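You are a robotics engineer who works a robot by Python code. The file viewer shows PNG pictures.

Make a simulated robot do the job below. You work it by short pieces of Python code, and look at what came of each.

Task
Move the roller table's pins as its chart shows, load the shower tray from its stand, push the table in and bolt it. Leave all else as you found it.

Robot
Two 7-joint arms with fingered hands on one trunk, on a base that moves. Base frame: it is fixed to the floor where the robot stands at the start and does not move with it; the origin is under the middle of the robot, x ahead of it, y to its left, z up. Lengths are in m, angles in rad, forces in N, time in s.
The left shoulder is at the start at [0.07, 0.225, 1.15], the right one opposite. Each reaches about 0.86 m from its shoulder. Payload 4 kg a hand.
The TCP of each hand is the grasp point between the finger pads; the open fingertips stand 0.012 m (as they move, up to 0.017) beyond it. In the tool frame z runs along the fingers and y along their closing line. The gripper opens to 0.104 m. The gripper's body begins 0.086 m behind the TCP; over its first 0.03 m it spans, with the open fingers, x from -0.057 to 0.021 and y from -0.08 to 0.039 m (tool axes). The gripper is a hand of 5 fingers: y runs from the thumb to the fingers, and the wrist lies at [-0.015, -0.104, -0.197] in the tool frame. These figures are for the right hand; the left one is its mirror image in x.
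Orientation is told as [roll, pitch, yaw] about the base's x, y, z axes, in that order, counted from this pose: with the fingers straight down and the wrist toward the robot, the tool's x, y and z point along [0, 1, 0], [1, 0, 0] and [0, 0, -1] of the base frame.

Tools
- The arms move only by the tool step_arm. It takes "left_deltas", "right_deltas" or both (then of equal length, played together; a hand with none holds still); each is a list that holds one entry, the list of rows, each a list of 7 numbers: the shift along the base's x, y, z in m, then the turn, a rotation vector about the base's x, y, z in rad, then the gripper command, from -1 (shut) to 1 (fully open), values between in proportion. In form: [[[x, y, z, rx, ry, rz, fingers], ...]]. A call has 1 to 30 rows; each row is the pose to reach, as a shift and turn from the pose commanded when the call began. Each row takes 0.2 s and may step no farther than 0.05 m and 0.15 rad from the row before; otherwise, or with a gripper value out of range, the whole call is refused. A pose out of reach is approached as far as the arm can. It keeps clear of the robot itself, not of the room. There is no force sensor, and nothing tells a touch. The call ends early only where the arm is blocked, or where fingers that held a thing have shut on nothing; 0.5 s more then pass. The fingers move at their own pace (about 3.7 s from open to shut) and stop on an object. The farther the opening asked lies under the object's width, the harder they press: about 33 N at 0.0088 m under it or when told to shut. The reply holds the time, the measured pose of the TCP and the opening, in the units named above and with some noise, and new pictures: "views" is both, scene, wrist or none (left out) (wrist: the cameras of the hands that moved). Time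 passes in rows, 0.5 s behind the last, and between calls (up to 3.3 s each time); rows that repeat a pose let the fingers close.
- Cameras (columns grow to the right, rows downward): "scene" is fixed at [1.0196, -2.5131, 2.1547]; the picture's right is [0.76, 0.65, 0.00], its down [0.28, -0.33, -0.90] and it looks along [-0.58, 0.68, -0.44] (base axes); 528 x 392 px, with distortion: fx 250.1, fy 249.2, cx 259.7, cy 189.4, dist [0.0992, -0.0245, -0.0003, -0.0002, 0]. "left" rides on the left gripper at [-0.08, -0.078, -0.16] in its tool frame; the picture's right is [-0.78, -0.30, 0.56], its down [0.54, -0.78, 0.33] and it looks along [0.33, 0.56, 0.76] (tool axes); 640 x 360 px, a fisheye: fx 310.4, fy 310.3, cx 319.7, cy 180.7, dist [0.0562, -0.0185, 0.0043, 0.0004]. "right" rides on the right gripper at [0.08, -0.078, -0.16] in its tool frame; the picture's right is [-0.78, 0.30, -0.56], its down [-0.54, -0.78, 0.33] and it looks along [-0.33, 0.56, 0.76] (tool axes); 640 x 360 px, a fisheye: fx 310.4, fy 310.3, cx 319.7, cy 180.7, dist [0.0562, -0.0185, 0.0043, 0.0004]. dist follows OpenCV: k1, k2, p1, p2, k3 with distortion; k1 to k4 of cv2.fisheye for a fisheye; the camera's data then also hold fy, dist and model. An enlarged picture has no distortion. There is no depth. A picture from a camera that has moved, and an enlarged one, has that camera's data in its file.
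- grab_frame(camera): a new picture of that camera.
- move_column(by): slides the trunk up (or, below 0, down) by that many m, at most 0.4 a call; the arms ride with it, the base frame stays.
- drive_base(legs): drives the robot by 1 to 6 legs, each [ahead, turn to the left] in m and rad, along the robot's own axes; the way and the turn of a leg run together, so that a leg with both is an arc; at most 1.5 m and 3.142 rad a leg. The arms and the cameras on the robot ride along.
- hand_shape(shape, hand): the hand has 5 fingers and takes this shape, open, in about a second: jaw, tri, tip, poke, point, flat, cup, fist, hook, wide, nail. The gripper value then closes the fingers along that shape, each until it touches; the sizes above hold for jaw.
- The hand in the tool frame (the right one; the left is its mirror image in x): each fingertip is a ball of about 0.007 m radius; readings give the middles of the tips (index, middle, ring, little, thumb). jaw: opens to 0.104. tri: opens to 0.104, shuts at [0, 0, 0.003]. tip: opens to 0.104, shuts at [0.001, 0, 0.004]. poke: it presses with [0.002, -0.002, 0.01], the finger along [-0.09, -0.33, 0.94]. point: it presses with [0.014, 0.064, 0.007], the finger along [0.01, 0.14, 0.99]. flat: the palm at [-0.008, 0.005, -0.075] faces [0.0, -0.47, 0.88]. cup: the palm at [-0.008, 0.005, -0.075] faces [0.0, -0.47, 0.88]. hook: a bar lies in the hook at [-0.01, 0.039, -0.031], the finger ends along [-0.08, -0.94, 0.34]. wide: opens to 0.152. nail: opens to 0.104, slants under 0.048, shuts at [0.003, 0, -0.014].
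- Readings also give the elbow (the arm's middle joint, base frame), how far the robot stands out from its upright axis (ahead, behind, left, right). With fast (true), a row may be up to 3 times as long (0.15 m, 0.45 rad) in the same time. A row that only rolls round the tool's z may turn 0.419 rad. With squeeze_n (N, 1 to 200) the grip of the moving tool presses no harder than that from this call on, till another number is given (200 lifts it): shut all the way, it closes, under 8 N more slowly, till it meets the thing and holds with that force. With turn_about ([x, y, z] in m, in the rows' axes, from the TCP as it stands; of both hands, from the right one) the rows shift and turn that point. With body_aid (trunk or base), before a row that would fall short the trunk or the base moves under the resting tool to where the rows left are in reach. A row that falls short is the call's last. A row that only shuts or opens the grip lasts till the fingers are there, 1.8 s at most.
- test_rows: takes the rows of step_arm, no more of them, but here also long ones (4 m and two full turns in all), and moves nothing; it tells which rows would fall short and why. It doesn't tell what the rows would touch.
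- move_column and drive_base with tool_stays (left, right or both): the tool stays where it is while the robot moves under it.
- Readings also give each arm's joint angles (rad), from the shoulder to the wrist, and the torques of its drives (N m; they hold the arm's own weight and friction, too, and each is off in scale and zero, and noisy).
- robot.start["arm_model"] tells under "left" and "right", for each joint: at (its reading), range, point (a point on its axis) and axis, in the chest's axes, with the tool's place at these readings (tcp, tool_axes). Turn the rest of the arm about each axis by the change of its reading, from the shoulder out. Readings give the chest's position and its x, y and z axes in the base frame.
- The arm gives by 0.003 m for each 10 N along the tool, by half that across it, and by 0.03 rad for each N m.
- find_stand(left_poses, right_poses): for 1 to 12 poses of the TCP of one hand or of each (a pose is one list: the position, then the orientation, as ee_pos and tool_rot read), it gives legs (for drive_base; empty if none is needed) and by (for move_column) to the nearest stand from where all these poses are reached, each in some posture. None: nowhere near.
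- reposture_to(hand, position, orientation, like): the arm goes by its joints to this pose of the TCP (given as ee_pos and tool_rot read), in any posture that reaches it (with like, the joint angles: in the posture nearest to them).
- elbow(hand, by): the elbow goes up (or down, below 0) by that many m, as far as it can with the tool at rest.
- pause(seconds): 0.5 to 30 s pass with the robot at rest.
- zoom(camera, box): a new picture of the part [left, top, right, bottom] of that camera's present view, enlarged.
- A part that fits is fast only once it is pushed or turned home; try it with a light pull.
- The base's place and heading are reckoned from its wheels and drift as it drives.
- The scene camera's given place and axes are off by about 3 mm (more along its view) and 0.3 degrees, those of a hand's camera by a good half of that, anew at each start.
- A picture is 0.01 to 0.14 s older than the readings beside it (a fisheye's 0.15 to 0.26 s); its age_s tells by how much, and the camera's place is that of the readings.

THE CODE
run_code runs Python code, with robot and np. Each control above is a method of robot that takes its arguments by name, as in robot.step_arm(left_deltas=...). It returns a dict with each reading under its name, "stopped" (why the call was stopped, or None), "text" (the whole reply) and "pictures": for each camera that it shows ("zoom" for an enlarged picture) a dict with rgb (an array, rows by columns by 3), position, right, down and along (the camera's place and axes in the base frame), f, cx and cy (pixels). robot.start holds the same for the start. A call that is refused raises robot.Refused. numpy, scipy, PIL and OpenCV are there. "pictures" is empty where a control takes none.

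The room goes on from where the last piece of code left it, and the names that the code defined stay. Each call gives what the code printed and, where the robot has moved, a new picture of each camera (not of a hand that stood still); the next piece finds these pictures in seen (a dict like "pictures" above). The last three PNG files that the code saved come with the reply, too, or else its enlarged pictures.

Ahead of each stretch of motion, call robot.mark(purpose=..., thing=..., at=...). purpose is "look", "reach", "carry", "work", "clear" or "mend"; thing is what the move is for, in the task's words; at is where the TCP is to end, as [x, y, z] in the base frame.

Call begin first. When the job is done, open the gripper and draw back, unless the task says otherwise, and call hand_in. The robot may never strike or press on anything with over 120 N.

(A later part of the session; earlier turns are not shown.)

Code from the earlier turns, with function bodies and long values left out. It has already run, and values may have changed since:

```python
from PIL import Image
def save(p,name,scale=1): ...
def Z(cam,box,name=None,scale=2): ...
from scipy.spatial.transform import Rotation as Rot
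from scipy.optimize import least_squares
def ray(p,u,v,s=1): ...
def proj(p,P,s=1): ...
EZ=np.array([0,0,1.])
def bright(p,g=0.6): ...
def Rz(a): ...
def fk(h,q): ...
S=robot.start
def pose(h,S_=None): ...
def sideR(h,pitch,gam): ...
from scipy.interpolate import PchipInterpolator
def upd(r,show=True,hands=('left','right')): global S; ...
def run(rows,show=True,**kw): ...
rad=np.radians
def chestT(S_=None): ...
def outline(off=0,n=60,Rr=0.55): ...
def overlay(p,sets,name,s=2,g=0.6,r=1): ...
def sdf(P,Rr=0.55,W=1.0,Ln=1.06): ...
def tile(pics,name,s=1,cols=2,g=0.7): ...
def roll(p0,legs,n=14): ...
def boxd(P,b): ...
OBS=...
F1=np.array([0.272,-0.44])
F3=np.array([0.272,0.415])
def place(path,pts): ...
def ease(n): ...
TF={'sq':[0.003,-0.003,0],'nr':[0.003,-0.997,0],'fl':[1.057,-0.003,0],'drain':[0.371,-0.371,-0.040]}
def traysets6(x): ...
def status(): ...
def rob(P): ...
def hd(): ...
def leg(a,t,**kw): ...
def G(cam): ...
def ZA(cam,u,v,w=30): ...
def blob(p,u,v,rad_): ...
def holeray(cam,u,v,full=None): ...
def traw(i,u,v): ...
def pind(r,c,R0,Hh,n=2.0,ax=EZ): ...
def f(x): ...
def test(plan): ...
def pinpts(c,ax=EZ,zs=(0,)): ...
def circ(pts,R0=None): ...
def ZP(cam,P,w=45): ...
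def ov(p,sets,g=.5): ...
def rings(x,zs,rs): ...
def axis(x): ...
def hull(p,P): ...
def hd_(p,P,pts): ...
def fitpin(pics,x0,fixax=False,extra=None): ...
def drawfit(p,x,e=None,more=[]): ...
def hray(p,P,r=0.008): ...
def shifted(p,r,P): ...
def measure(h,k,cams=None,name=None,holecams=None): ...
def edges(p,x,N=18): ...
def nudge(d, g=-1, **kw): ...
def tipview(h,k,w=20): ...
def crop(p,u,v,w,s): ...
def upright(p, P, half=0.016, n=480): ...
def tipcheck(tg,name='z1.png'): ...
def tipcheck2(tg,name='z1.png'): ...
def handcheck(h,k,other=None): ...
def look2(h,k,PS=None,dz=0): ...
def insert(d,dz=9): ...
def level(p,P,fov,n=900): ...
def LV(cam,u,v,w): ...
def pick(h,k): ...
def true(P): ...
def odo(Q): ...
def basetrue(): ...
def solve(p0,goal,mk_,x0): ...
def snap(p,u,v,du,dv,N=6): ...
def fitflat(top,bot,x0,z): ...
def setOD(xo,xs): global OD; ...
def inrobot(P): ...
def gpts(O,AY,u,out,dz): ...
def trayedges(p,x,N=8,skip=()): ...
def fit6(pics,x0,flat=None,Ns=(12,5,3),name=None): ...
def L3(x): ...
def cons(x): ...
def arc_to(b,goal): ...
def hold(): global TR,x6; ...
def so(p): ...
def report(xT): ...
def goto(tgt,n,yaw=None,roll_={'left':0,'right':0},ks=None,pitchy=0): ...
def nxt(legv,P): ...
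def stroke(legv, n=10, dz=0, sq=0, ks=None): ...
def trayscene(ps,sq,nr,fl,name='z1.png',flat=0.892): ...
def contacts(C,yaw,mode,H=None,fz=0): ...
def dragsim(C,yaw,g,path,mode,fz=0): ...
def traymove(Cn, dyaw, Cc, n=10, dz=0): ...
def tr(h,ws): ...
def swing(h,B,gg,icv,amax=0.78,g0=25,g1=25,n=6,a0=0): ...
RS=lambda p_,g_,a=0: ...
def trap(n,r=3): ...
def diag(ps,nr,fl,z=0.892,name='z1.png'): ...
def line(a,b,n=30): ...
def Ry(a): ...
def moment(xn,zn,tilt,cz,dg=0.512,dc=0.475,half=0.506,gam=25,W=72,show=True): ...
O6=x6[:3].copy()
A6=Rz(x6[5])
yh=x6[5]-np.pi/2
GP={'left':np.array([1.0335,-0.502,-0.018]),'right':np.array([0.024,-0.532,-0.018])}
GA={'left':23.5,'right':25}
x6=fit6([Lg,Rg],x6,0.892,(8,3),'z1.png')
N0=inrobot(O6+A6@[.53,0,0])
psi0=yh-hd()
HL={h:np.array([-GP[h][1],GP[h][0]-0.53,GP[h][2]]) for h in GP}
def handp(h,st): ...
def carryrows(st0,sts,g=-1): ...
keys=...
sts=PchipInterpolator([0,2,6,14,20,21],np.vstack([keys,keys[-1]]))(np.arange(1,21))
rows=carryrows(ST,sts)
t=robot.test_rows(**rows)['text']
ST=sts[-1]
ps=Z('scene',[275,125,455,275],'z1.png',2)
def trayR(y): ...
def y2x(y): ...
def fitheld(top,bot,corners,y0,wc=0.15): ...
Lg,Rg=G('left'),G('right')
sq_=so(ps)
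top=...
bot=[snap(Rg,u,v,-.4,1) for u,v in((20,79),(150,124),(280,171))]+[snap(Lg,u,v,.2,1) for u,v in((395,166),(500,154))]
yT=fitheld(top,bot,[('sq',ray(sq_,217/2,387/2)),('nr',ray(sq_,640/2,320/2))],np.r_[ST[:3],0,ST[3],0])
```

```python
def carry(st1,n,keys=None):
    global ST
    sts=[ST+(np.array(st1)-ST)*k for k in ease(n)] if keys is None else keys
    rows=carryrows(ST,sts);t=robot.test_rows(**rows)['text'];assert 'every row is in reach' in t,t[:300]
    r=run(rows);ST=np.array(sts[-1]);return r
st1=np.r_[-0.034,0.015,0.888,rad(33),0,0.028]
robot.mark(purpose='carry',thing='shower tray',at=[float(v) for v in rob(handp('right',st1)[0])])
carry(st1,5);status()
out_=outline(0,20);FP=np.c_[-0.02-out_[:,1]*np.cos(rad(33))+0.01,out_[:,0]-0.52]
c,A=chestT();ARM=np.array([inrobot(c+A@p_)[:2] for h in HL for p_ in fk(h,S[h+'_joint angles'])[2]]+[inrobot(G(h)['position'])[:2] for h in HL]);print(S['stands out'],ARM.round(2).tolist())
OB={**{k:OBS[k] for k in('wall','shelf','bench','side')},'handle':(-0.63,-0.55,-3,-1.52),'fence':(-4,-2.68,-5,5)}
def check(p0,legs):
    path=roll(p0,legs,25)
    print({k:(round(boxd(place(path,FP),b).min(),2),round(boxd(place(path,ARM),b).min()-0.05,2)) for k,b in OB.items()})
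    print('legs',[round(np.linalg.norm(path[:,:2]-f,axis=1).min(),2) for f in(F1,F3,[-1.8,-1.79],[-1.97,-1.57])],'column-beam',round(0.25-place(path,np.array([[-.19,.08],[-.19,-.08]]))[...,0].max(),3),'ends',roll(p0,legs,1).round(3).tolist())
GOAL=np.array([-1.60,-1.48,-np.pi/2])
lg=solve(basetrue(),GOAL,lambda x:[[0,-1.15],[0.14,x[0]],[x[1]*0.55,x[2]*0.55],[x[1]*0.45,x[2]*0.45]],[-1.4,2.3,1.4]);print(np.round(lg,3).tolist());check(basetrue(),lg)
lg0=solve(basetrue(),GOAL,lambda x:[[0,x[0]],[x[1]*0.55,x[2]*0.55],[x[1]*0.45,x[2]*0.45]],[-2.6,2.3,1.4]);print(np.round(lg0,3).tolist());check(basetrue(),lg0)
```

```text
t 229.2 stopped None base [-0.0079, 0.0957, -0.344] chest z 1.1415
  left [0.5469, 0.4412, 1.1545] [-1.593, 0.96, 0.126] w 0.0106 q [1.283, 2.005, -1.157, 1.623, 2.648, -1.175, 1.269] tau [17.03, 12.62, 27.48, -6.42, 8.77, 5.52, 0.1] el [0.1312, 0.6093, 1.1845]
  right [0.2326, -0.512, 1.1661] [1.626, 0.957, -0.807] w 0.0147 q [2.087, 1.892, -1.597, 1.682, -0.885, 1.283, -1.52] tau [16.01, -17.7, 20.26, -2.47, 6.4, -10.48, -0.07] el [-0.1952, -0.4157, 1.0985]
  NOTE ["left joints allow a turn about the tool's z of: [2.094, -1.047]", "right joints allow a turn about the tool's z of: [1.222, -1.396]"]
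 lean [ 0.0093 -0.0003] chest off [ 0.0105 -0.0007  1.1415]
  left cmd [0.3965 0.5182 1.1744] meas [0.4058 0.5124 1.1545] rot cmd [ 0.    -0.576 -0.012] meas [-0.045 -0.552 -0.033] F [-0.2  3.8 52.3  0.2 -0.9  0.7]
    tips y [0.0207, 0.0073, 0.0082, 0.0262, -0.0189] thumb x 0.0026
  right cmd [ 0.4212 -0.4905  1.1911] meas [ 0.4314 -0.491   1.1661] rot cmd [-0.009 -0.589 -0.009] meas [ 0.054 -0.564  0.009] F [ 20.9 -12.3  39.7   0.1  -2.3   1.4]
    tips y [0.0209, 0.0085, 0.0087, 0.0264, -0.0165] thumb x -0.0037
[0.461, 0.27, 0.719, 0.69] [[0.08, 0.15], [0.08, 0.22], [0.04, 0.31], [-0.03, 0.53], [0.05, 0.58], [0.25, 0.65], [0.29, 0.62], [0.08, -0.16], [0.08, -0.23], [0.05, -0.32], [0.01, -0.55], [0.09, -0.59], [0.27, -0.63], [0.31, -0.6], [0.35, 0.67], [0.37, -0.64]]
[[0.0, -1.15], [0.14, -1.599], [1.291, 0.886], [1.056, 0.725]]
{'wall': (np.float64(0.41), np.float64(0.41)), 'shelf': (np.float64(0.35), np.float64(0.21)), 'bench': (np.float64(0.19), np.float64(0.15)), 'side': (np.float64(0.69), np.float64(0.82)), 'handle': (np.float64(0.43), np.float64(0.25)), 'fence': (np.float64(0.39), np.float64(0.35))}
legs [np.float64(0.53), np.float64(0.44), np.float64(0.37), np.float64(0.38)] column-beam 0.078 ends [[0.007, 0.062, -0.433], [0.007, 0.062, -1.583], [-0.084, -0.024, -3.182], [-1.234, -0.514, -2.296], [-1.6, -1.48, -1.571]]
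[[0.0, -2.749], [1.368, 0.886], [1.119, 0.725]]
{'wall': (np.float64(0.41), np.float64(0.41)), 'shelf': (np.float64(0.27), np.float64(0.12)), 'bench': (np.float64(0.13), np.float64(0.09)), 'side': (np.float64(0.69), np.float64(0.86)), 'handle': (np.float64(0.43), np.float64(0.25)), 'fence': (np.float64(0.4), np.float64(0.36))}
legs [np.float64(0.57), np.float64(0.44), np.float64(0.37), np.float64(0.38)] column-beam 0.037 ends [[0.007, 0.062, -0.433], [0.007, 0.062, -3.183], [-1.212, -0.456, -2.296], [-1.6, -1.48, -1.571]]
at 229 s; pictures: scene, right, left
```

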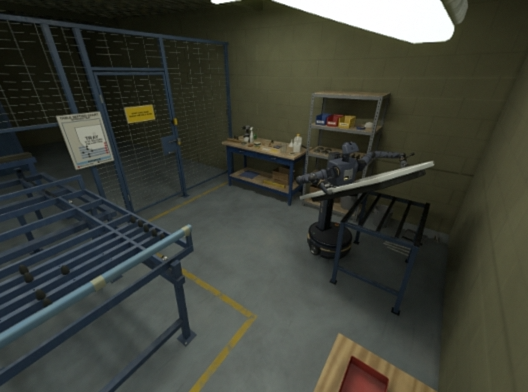

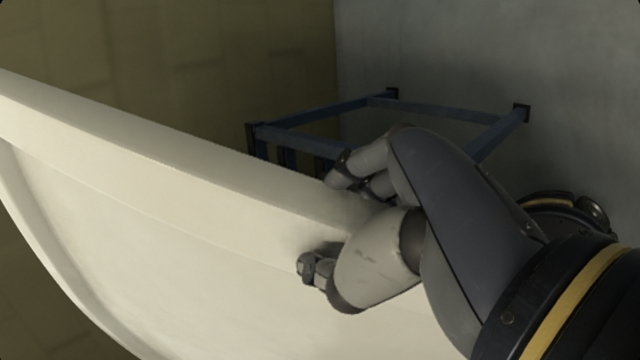

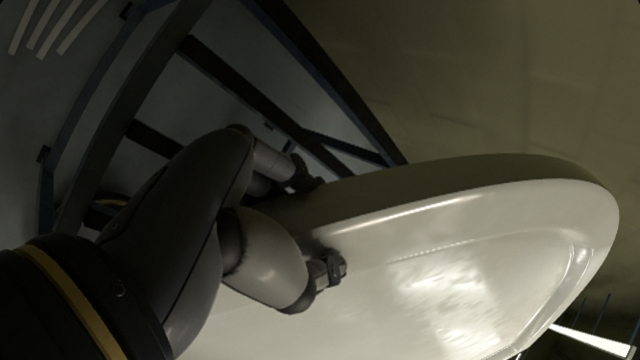

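```python
REF={h:G(h) for h in HL}
def atg(legs,h='right'):
    b=roll(S['robot x, y, heading'],legs,1)[-1];return [float(v) for v in np.r_[b[:2],0]+Rz(b[2])@inrobot(pose(h)[0])]
robot.mark(purpose='carry',thing='shower tray',at=atg([[0,-1.1]]))
r=leg(0,-1.1);status();print(basetrue())
ps=Z('scene',[260,125,440,275],'z1.png',2)
```

```text
t 232.8 stopped None base [-0.0073, 0.0936, -1.459] chest z 1.1427
  left [0.5495, -0.2475, 1.1564] [-1.597, 0.958, -0.989] w 0.0106 q [1.285, 2.004, -1.155, 1.62, 2.649, -1.173, 1.267] tau [16.16, 12.6, 27.41, -6.76, 8.65, 5.93, 0.15] el [0.5165, 0.2007, 1.1829]
  right [-0.4438, -0.3881, 1.1666] [1.631, 0.954, -1.917] w 0.0147 q [2.086, 1.892, -1.595, 1.684, -0.881, 1.283, -1.52] tau [15.6, -17.24, 20.01, -2.89, 6.32, -10.59, -0.16] el [-0.55, 0.0374, 1.0986]
 room pose [ 0.0005  0.0939 -1.5419]
  took (0, -1.1, 3.6) expected pose [ 0.0001  0.096  -1.5269]
 lean [ 0.0091 -0.0006] chest off [ 0.0086 -0.0001  1.1427]
  left cmd [0.3926 0.5154 1.1591] meas [0.4011 0.5153 1.1564] rot cmd [-0.051 -0.563 -0.025] meas [-0.045 -0.555 -0.029] F [ 4.2  0.7 51.4 -0.8 -0.6  0.8]
    tips y [0.0207, 0.0073, 0.0082, 0.0262, -0.0194] thumb x 0.0032
  right cmd [ 0.4192 -0.4872  1.1733] meas [ 0.43   -0.4875  1.1666] rot cmd [ 0.049 -0.589  0.003] meas [ 0.056 -0.568  0.01 ] F [ -2.8 -24.4  38.8  -2.2  -1.2   1.5]
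    tips y [0.0209, 0.0085, 0.0087, 0.0264, -0.0165] thumb x -0.0037
[ 0.0071  0.06   -1.5482]
at 233 s; pictures: scene, right, left, z1.png
```

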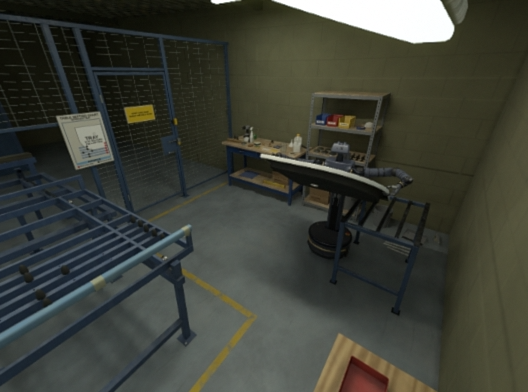

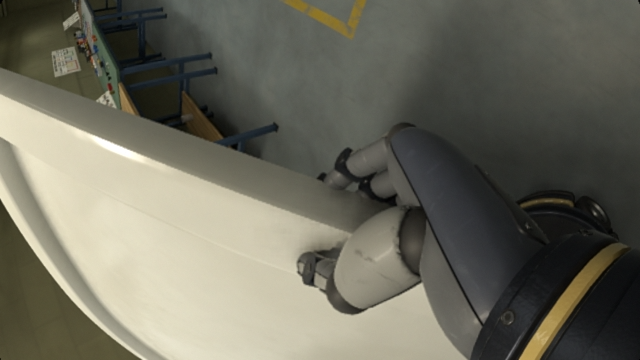

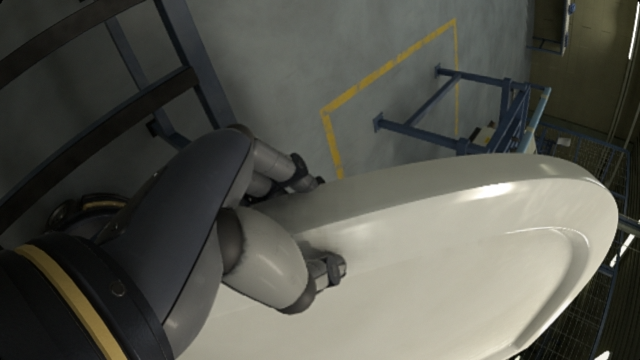

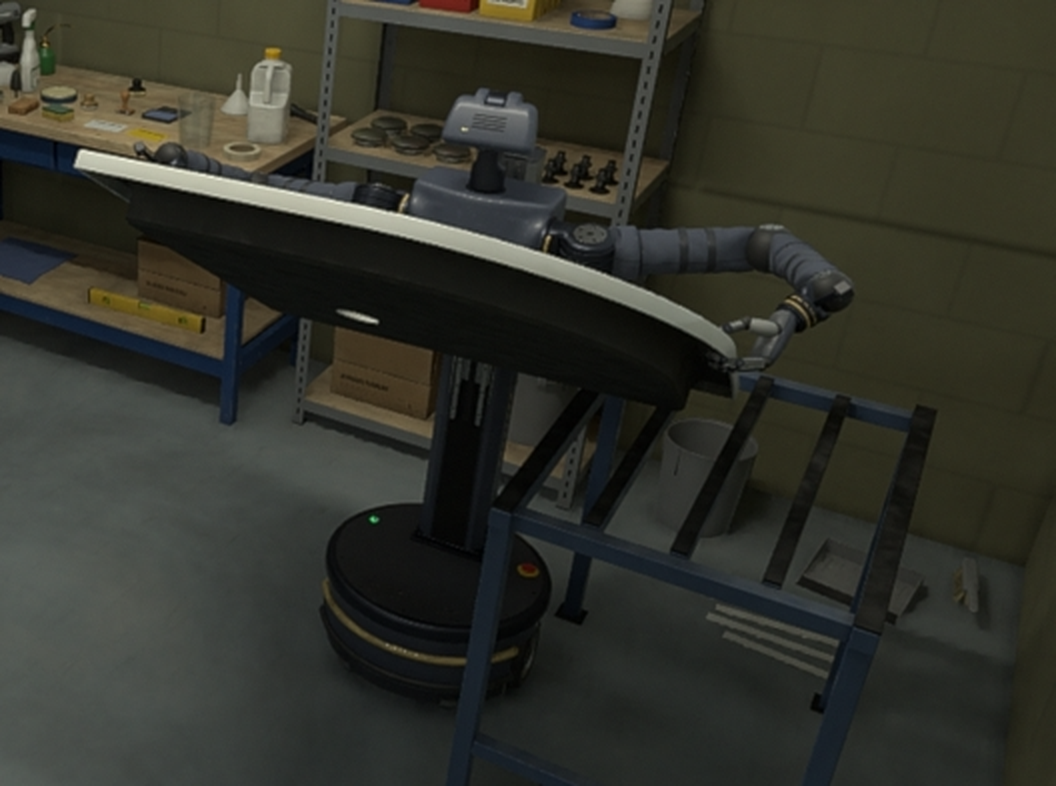

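```python
lg=solve(basetrue(),GOAL,lambda x:[[0.42,x[0]],[x[1]*0.5,x[2]*0.5],[x[1]*0.5,x[2]*0.5]],[-1.4,2.3,1.4]);print(np.round(lg,3).tolist());check(basetrue(),lg)
l1_=[lg[0][0],lg[0][1]*0.98]
robot.mark(purpose='carry',thing='shower tray',at=atg([l1_]))
r=leg(*l1_);status();print(basetrue())
ps=Z('scene',[220,125,400,275],'z1.png',2)
```

```text
[[0.42, -1.64], [1.035, 0.809], [1.035, 0.809]]
{'wall': (np.float64(0.66), np.float64(0.49)), 'shelf': (np.float64(0.55), np.float64(0.38)), 'bench': (np.float64(0.36), np.float64(0.27)), 'side': (np.float64(0.82), np.float64(0.73)), 'handle': (np.float64(0.43), np.float64(0.25)), 'fence': (np.float64(0.38), np.float64(0.35))}
legs [np.float64(0.46), np.float64(0.44), np.float64(0.37), np.float64(0.38)] column-beam 0.113 ends [[0.007, 0.06, -1.548], [-0.261, -0.202, -3.188], [-1.204, -0.554, -2.379], [-1.6, -1.48, -1.571]]
t 234.7 stopped stopped in leg 1: the robot was blocked; the commanded pose is now the measured one base [-0.0076, 0.094, -1.461] chest z 1.142
  left [0.5461, -0.2512, 1.11] [-1.741, 0.992, -1.176] w 0.0109 q [1.33, 1.972, -1.351, 1.578, 2.763, -1.192, 1.107] tau [16.83, 11.82, 27.88, -4.04, 10.52, 3.15, 0.14] el [0.5235, 0.19, 1.1737]
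  right [-0.4479, -0.3852, 1.1116] [1.813, 1.0, -1.705] w 0.0153 q [2.058, 1.936, -1.775, 1.648, -0.712, 1.23, -1.719] tau [15.94, -17.71, 21.3, -0.39, 9.19, -7.54, -0.23] el [-0.5457, 0.0514, 1.0915]
 room pose [ 0.0002  0.0943 -1.5439]
  NOTE ['stopped in leg 1: the robot was blocked; the commanded pose is now the measured one']
  took (0.42, np.float64(-1.607058184950323), 1.9) expected pose [-0.2627 -0.175  -3.149 ]
 lean [ 0.0109 -0.0007] chest off [0.0126 0.0004 1.142 ]
  left cmd [0.3941 0.5146 1.1295] meas [0.4038 0.5125 1.11  ] rot cmd [-0.114 -0.561 -0.019] meas [-0.149 -0.553 -0.069] F [ 1.8  2.8 53.4 -0.8 -0.4  1.1]
    tips y [0.0211, 0.0073, 0.006, 0.0262, -0.0161] thumb x 0.0082
  right cmd [ 0.417  -0.4893  1.1369] meas [ 0.4281 -0.4902  1.1116] rot cmd [ 0.136 -0.555  0.006] meas [ 0.182 -0.558  0.039] F [ -2.3 -21.7  39.1  -2.   -1.5   1.6]
    tips y [0.0234, 0.0075, 0.0102, 0.0291, -0.0124] thumb x -0.0097
[ 0.0068  0.0604 -1.5502]
at 235 s; pictures: scene, right, left, z1.png
```

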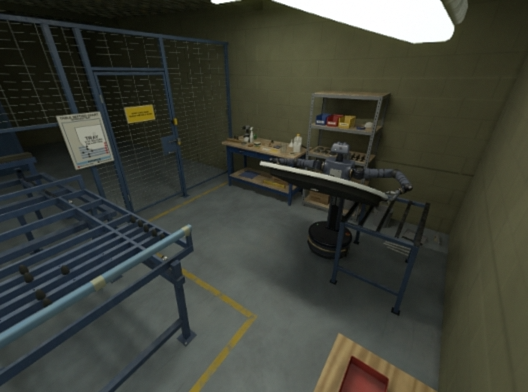

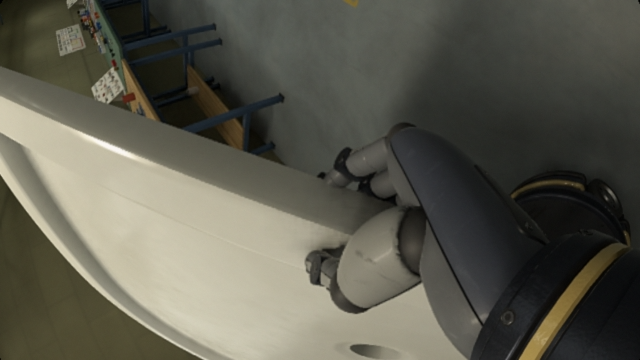

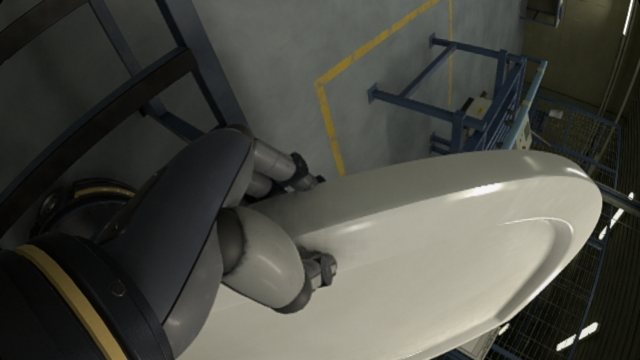

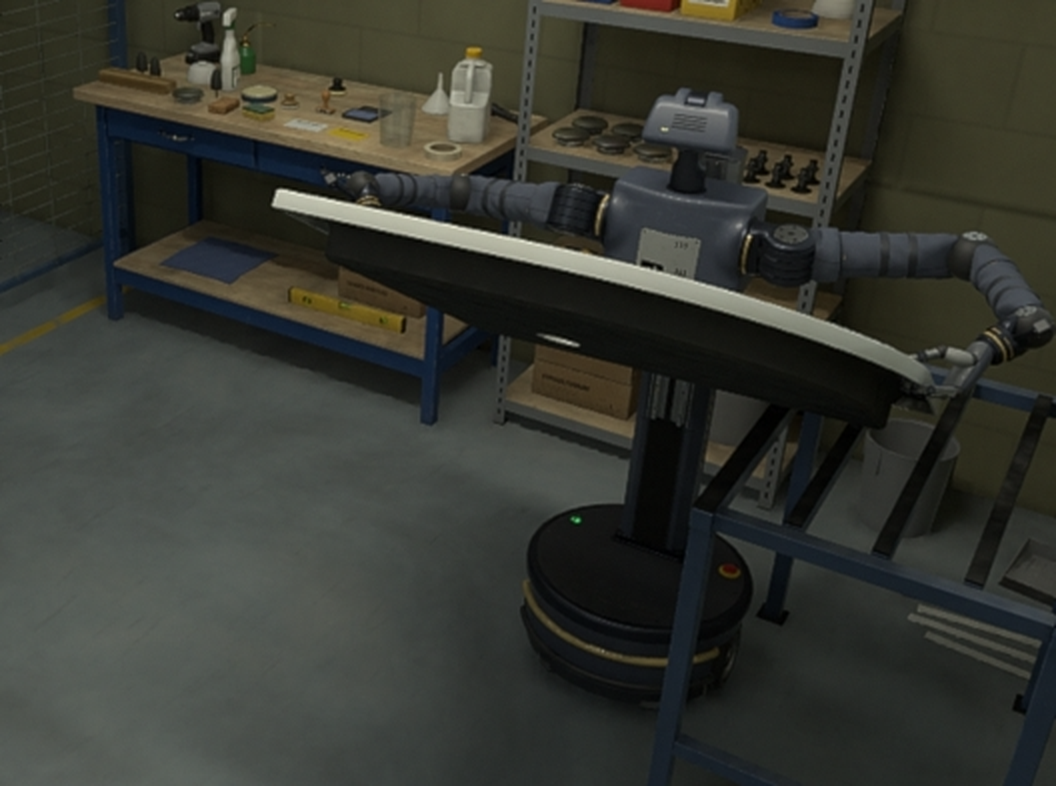

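```python
def autoheld(y0,N=(7,4),name='z1.png',corners=[]):
    pics={h:G(h) for h in HL};y=np.array(y0,float)
    for n in N:
        top,bot=[],[];sets=traysets6(y2x(y));dots={}
        for h,p_ in pics.items():
            dots[h]=[]
            for k in (0,1):
                R=trayR(y);P=(outline(0,200)-k*0.032*EZ)@R.T+y2x(y)[:3];ok=(P-p_['position'])@p_['along']>0.02;uv=proj(p_,P);dist=np.linalg.norm(P-p_['position'],axis=1)
                tg_=np.gradient(uv,axis=0);u_=uv[:,0] if h=='right' else 640-uv[:,0]
                near=ok&(dist<0.42)&(u_>(25 if h=='right' else 110))&(u_<(285 if k==0 else 280))&(uv[:,1]>10)&(uv[:,1]<345)
                far=ok&(dist>0.62)&(u_>12)&(u_<200)&(uv[:,1]>235)&(uv[:,1]<345)&(k==0)
                for m,cnt in((near,7),(far,6)):
                    ii=np.where(m)[0]
                    if len(ii)==0: continue
                    for i in ii[np.linspace(0,len(ii)-1,cnt).astype(int)]:
                        r_=snap(p_,*uv[i],-tg_[i,1],tg_[i,0],n);(top,bot)[k].append(r_);dots[h].append(r_[0]+r_[1])
        import io,contextlib
        buf=io.StringIO()
        with contextlib.redirect_stdout(buf): y=fitheld(top,bot,corners,y)
    print(buf.getvalue(),end='')
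    if name:
        ims=[]
        for h,p_ in pics.items(): overlay(p_,traysets6(y2x(y))[:2]+[(np.array(dots[h]),(255,255,0))],'tmp.jpg',1.5,0.7,1);ims.append(np.array(Image.open('tmp.jpg')))
        tile(ims,name,1,1,1)
    return y
def fromhands(tilt,loc=None):
    loc=loc or {'left':np.array([0.498,0.504,-0.012]),'right':np.array([0.531,-0.501,-0.015])}
    f=lambda y:np.concatenate([y[:3]+Rz(y[4])@Ry(-tilt)@Rot.from_rotvec([y[3],0,0]).as_matrix()@loc[h]-inrobot(pose(h)[0]) for h in loc])
    y=least_squares(f,np.zeros(5)).x;return np.r_[y[:4],tilt,y[4]]
sq_=so(ps)
yT=autoheld(fromhands(rad(28.5)),corners=[('nr',ray(sq_,277/2,189/2))])
overlay(sq_,traysets6(y2x(yT)),'z2.png',2)
print(robot.start['arm_model']['right'].keys())
```

```text
near edge [-0.0503  0.0593  0.8291] roll,tilt,yaw [ 3.8 32.2 -4.2] res 4.6
  left tcp in tray [ 1.0154 -0.5045 -0.0182]
  right tcp in tray [ 0.0161 -0.5885 -0.0032]
dict_keys(['at', 'range', 'point', 'axis', 'slides', 'tcp', 'tool_axes'])
at 235 s; pictures: z1.png, z2.png
```

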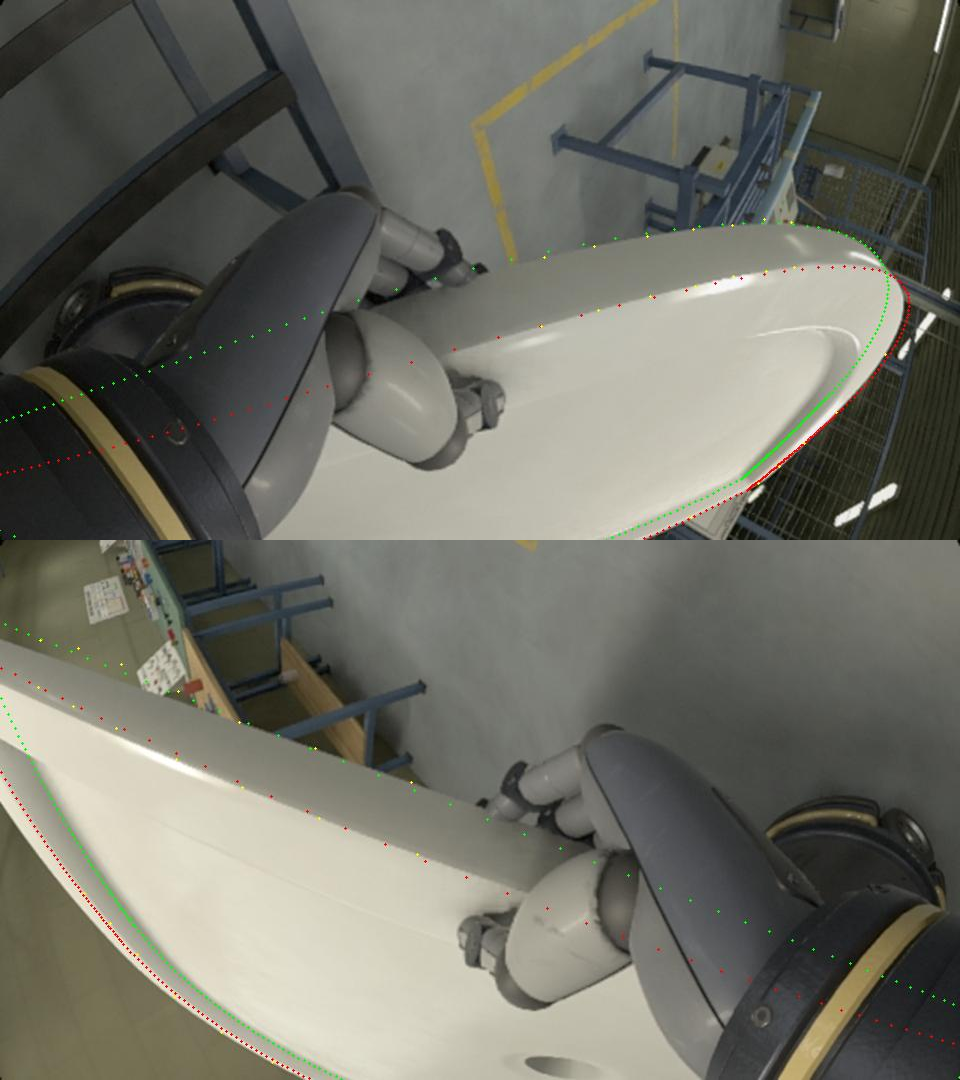

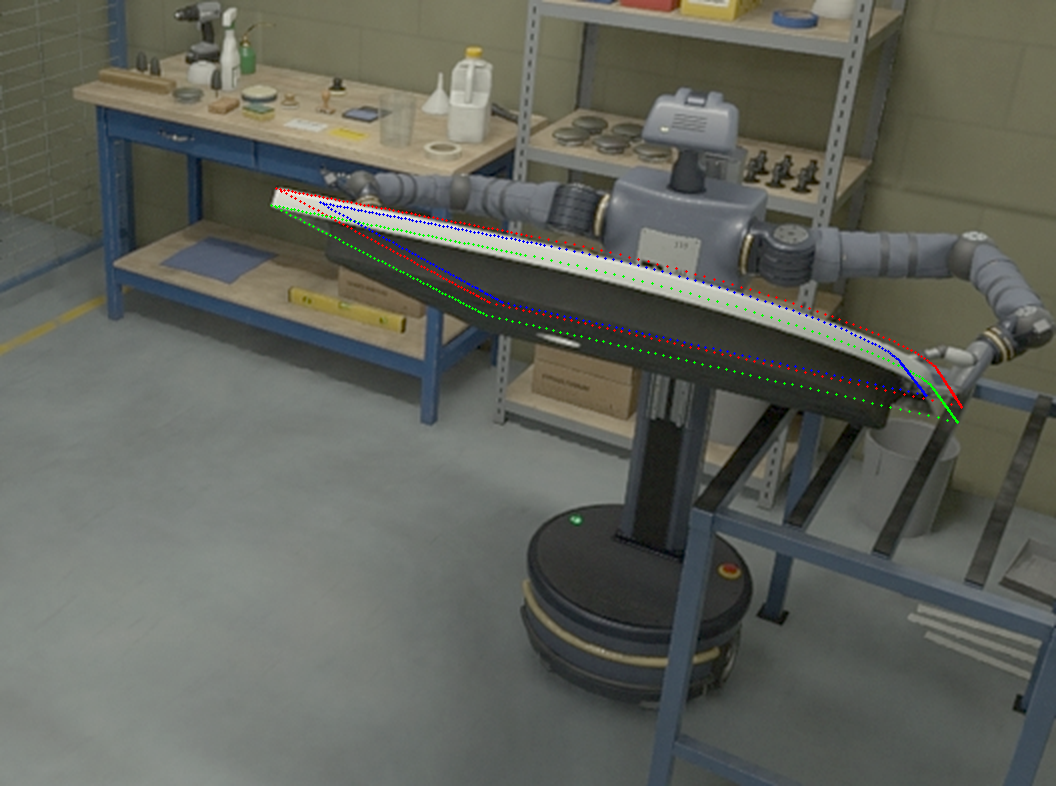

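```python
def manual(rt,rb,rf,lt,lb,lf,corners,y0,name='z1.png'):
    top=[snap(Rg,u,v,-.4,1,2) for u,v in rt]+[snap(Rg,u,v,-1,1,5) for u,v in rf]+[snap(Lg,u,v,.2,1,2) for u,v in lt]+[snap(Lg,u,v,1,.5,5) for u,v in lf]
    bot=[snap(Rg,u,v,-.4,1,4) for u,v in rb]+[snap(Lg,u,v,.2,1,4) for u,v in lb]
    y=fitheld(top,bot,corners,y0);ims=[]
    for p_ in(Lg,Rg): overlay(p_,traysets6(y2x(y))[:2],'tmp.jpg',1.5,0.7,1);ims.append(np.array(Image.open('tmp.jpg')))
    tile(ims,name,1,1,1);return y
Lg,Rg=G('left'),G('right')
yT=manual([(20,104),(170,167),(280,209)],[(20,74),(150,122),(280,166)],[(40,245),(120,321)],[(360,216),(540,177)],[(400,165),(500,151)],[(602,210),(560,275)],[('nr',ray(sq_,277/2,189/2)),('nr',ray(Lg,501,327)),('drain',ray(Rg,379,353))],fromhands(rad(29)))
overlay(sq_,traysets6(y2x(yT)),'z2.png',2)
B_=np.array([true(q) for q in (outline(0.11,40)-0.11*EZ)@trayR(yT).T+y2x(yT)[:3]]);print('lowest base point',B_[B_[:,2].argmin()])
```

```text
near edge [-0.0221  0.0674  0.8089] roll,tilt,yaw [ 5.  35.5 -5.3] res 14.1
  left tcp in tray [ 1.0128 -0.4866 -0.0197]
  right tcp in tray [ 0.0146 -0.5827  0.0014]
lowest base point [-0.3465 -0.0608  0.7536]
at 235 s; pictures: z1.png, z2.png
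```

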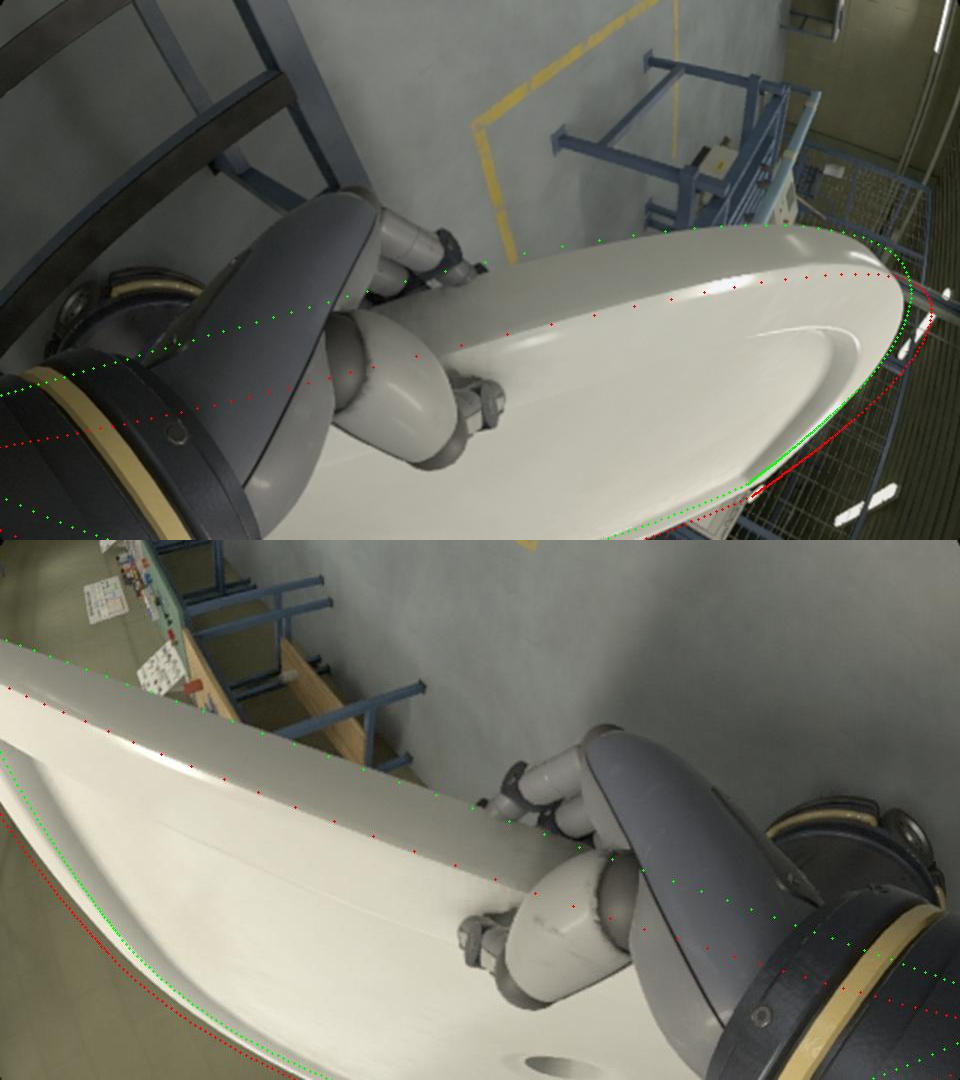

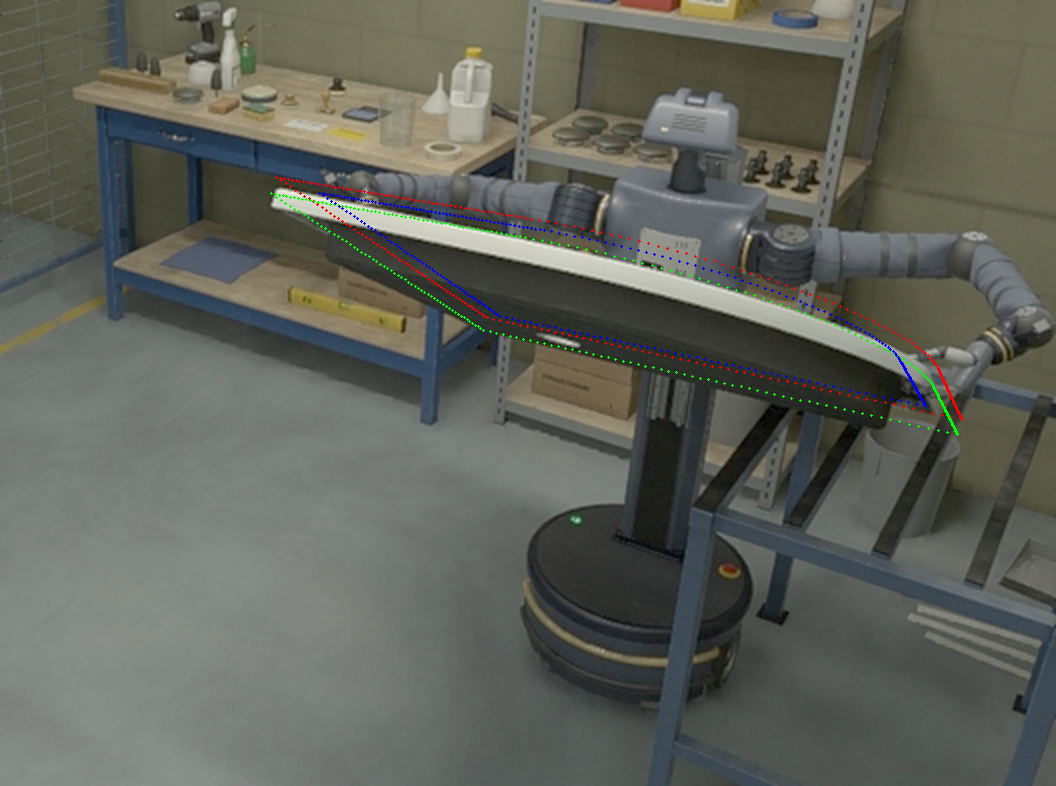

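```python
g_=robot.grab_frame(camera='right');print({k:v for k,v in g_.items() if k!='pictures'},{k:v for k,v in g_['pictures']['right'].items() if k in('age_s','position')})
for h,p_ in(('left',Lg),('right',Rg)):
    pp,RR=pose(h);print(h,RR.T@(p_['position']-pp),RR.T@p_['along'])
OL=outline(0,700)
def fitheld(top,bot,corners,y0,wc=0.2):
    def f(y):
        R=trayR(y);O=rob(y[:3])-R@[.53,0,0];r=[]
        for rays,dz in((top,0),(bot,-0.032)):
            for o,d in rays:
                V=OL+EZ*dz-R.T@(o-O);n=np.linalg.norm(V,axis=1);V=V/n[:,None];d2=R.T@d;d2/=np.linalg.norm(d2);i=int(np.argmax(V@d2))
                m=np.cross(V[(i-3)%len(V)],V[(i+3)%len(V)]);r.append(m@d2/np.linalg.norm(m)/(0.005+0.001/n[i]))
        for k,(o,d) in corners: r+=list(np.cross(O+R@TF[k]-o,d)*1000*wc)
        return r
    s=least_squares(f,y0,loss='soft_l1',x_scale=.01,diff_step=None);y=s.x;R=trayR(y);O=rob(y[:3])-R@[.53,0,0]
    print('near edge',y[:3],'roll,tilt,yaw',np.degrees(y[3:]).round(1),'res',np.round(s.fun,1).tolist())
    for h in HL: print(' ',h,'tcp in tray',R.T@(pose(h)[0]-O))
    return y
yT=manual([(20,104),(170,167),(280,209)],[(20,74),(150,122),(280,166)],[(40,245),(120,321)],[(360,216),(540,177)],[(400,165),(500,151)],[(602,210),(560,275)],[('nr',ray(sq_,277/2,189/2)),('nr',ray(Lg,501,327)),('drain',ray(Rg,379,353))],fromhands(rad(29)))
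overlay(sq_,traysets6(y2x(yT)),'z2.png',2)
B_=np.array([true(q) for q in (outline(0.11,40)-0.11*EZ)@trayR(yT).T+y2x(yT)[:3]]);print('lowest base point',B_[B_[:,2].argmin()])
```

```text
{'stopped': None, 'text': 'taken', 'taken': ''} {'position': array([-0.6194, -0.3521,  1.198 ]), 'age_s': 0.213}
left [-0.08   -0.0782 -0.1618] [0.333  0.557  0.7608]
right [ 0.0791 -0.078  -0.1601] [-0.3324  0.5548  0.7627]
near edge [-0.0398  0.0471  0.8189] roll,tilt,yaw [ 3.1 33.5 -3.1] res [0.8, 0.4, 0.0, -4.1, -4.1, 0.6, -1.4, 2.8, 1.9, 0.7, -0.2, -0.9, 0.7, -0.5, -1.8, -1.4, 0.3, 0.0, -0.2, -0.8, -0.5, -0.4, -1.4]
  left tcp in tray [ 1.0184 -0.5093 -0.0144]
  right tcp in tray [ 0.0177 -0.5751 -0.0021]
lowest base point [-0.3655 -0.0499  0.7692]
at 235 s; pictures: z1.png, z2.png
```

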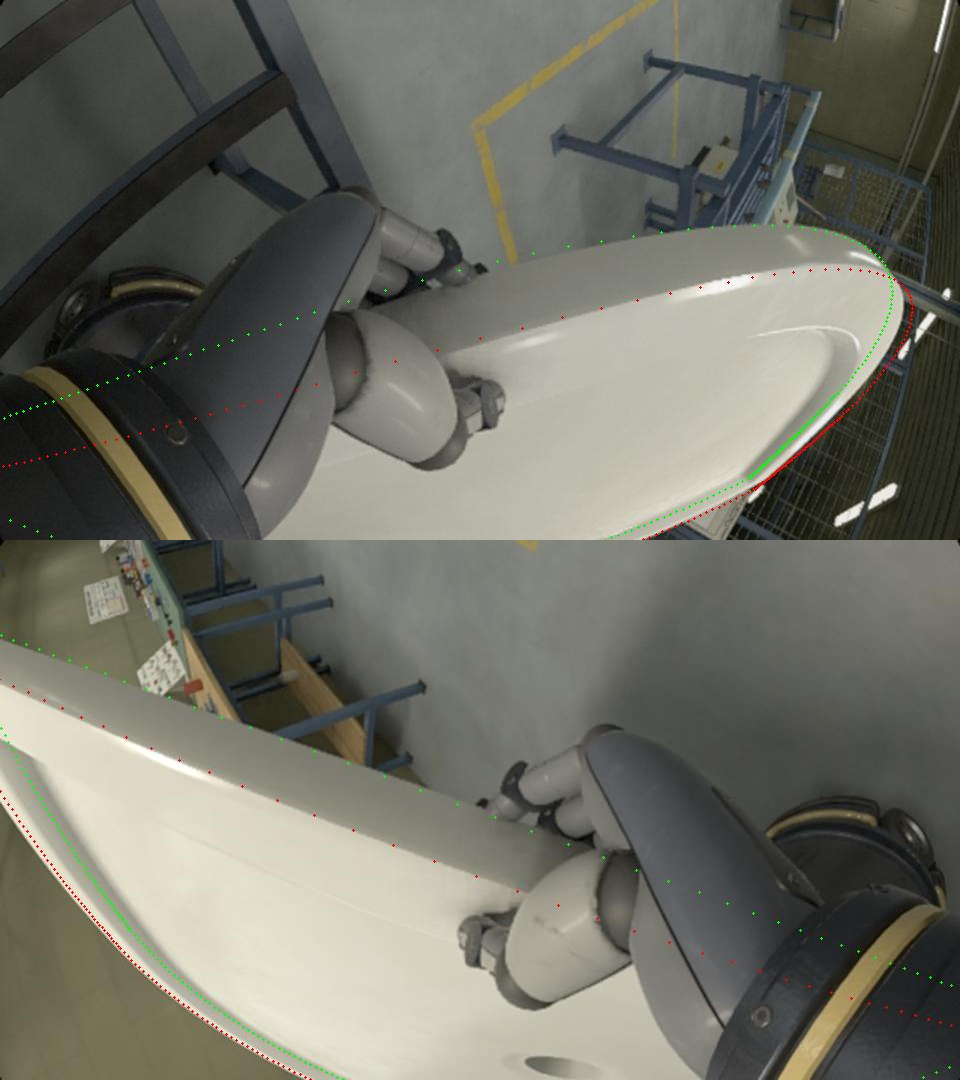

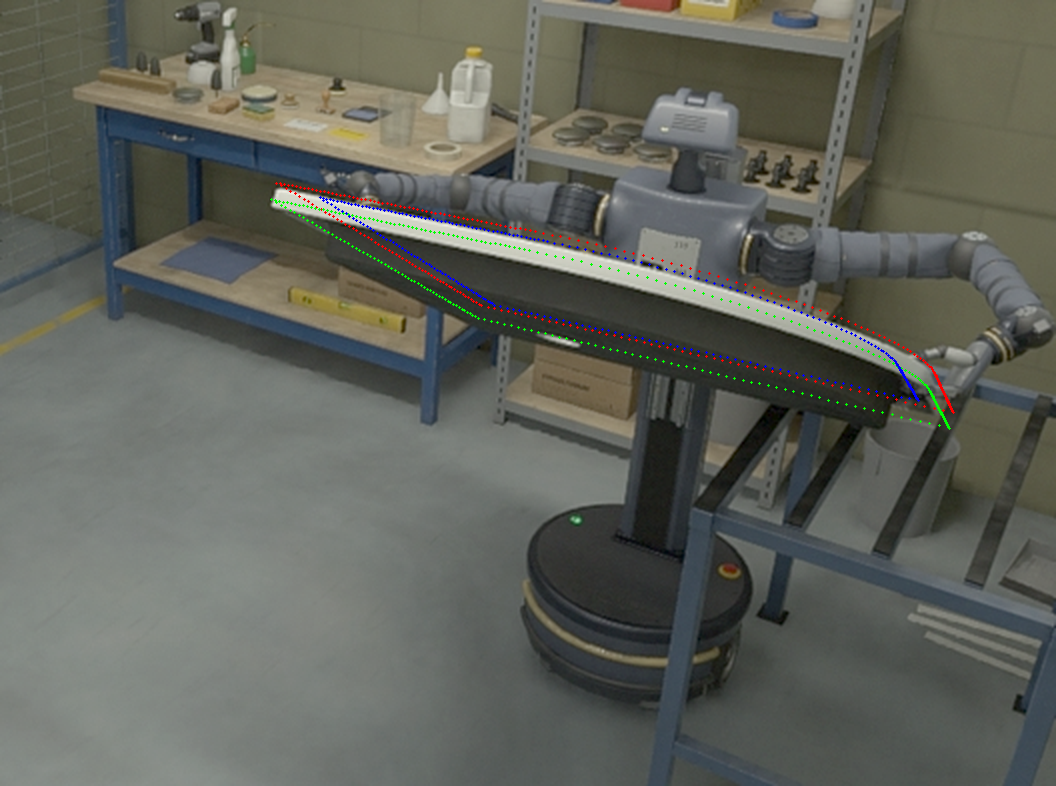

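```python
for t_ in (29,31,33):
    y=fromhands(rad(t_));R=trayR(y);O=y2x(y)[:3]
    print(t_,y[:3],(2*proj(sq_,O+np.array([TF['nr'],[.371,-.371,-.11],[.95,-.11,-.11],[.11,-.89,-.11]])@R.T)).round(0).tolist())
print('seen',(277,189),(558,340),(885,428),(328,258))
y=fromhands(rad(31));overlay(sq_,traysets6(y2x(y))+[((outline(0.11,40)-0.11*EZ)@trayR(y).T+y2x(y)[:3],(255,255,0))],'z2.png',2)
```

```text
29 [-0.0406  0.0152  0.8732] [[263.0, 188.0], [550.0, 338.0], [862.0, 424.0], [325.0, 270.0]]
31 [-0.032   0.0154  0.8574] [[265.0, 180.0], [549.0, 341.0], [860.0, 430.0], [326.0, 263.0]]
33 [-0.0229  0.0156  0.8419] [[268.0, 171.0], [548.0, 343.0], [858.0, 437.0], [327.0, 256.0]]
seen (277, 189) (558, 340) (885, 428) (328, 258)
at 235 s; pictures: z2.png
```

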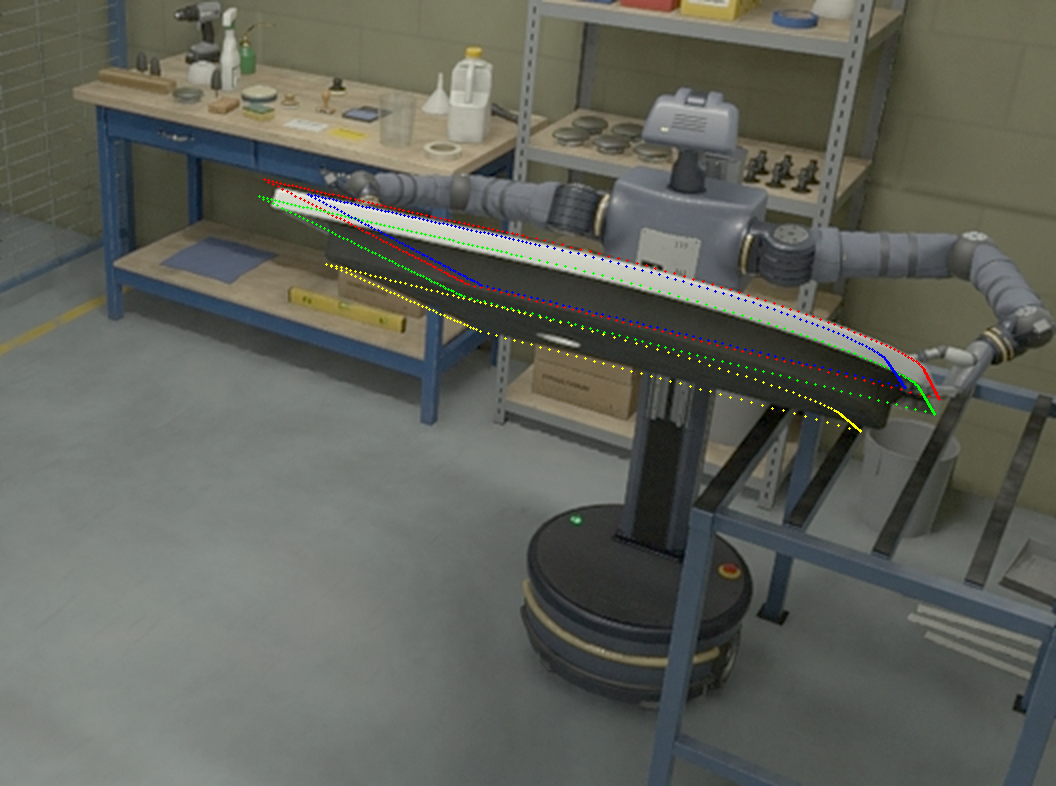

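```python
robot.mark(purpose='carry',thing='shower tray',at=[float(v) for v in pose('right')[0]+EZ*0.13])
r=upd(robot.move_column(by=0.13));status()
```

```text
t 235.6 stopped the arm was blocked; the commanded pose is now the measured one base [-0.0076, 0.094, -1.461] chest z 1.149
  left [0.5454, -0.2512, 1.1008] [-1.79, 0.995, -1.234] w 0.0108 q [1.353, 1.96, -1.426, 1.566, 2.801, -1.196, 1.047] tau [17.0, 11.48, 26.84, -3.99, 10.57, 2.01, 0.25] el [0.5242, 0.1832, 1.1741]
  right [-0.4488, -0.3834, 1.1001] [1.879, 1.004, -1.62] w 0.0156 q [2.091, 1.941, -1.866, 1.62, -0.667, 1.237, -1.791] tau [15.9, -18.0, 21.05, 1.0, 9.76, -6.6, 0.07] el [-0.5443, 0.0477, 1.0946]
 lean [ 0.0117 -0.0011] chest off [ 0.0127 -0.0005  1.149 ]
  left cmd [0.3929 0.515  1.1204] meas [0.4037 0.5118 1.1008] rot cmd [-0.167 -0.571 -0.059] meas [-0.179 -0.557 -0.078] F [ 4.   4.1 52.7 -0.7 -0.1  0.8]
    tips y [0.0222, 0.0073, 0.006, 0.0242, -0.0136] thumb x 0.0074
  right cmd [ 0.4152 -0.489   1.1295] meas [ 0.4262 -0.4909  1.1001] rot cmd [ 0.191 -0.572  0.027] meas [ 0.225 -0.56   0.058] F [ -0.1 -20.4  38.3  -1.8  -1.6   1. ]
    tips y [0.0238, 0.0085, 0.0102, 0.0278, -0.0094] thumb x -0.0075
at 236 s; pictures: scene, right, left
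```

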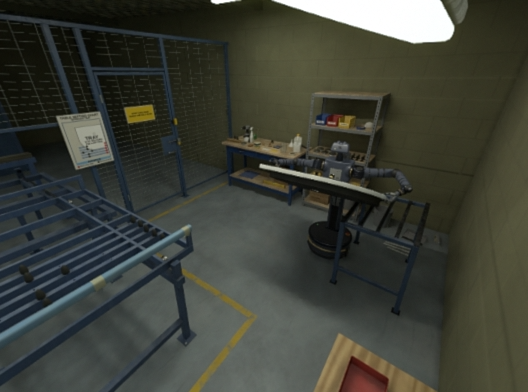

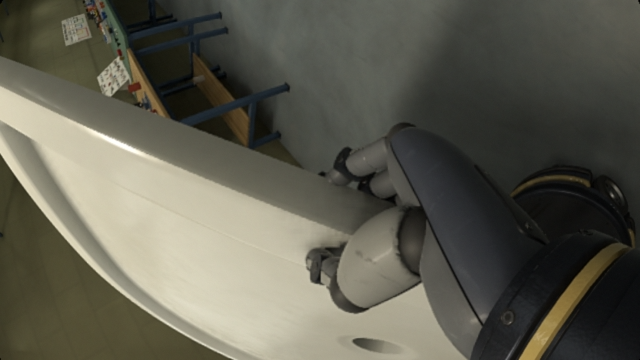

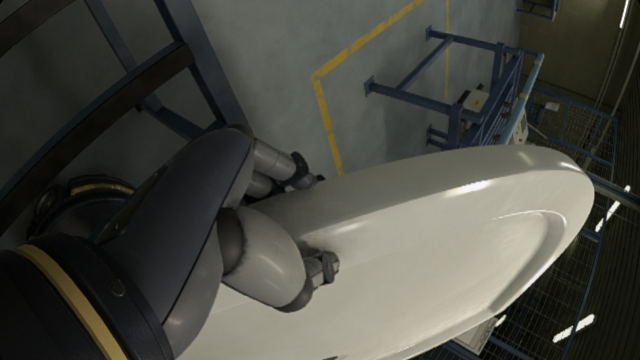

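```python
Lg,Rg=G('left'),G('right')
tile([REF['left'],Lg],'z1.png',2,1,0.7);tile([REF['right'],Rg],'z2.png',2,1,0.7)
pz=Z('scene',[310,160,410,235]);save(bright(pz,0.5),'z3.png',2)
```

```text
at 236 s; pictures: z1.png, z2.png, z3.png
```

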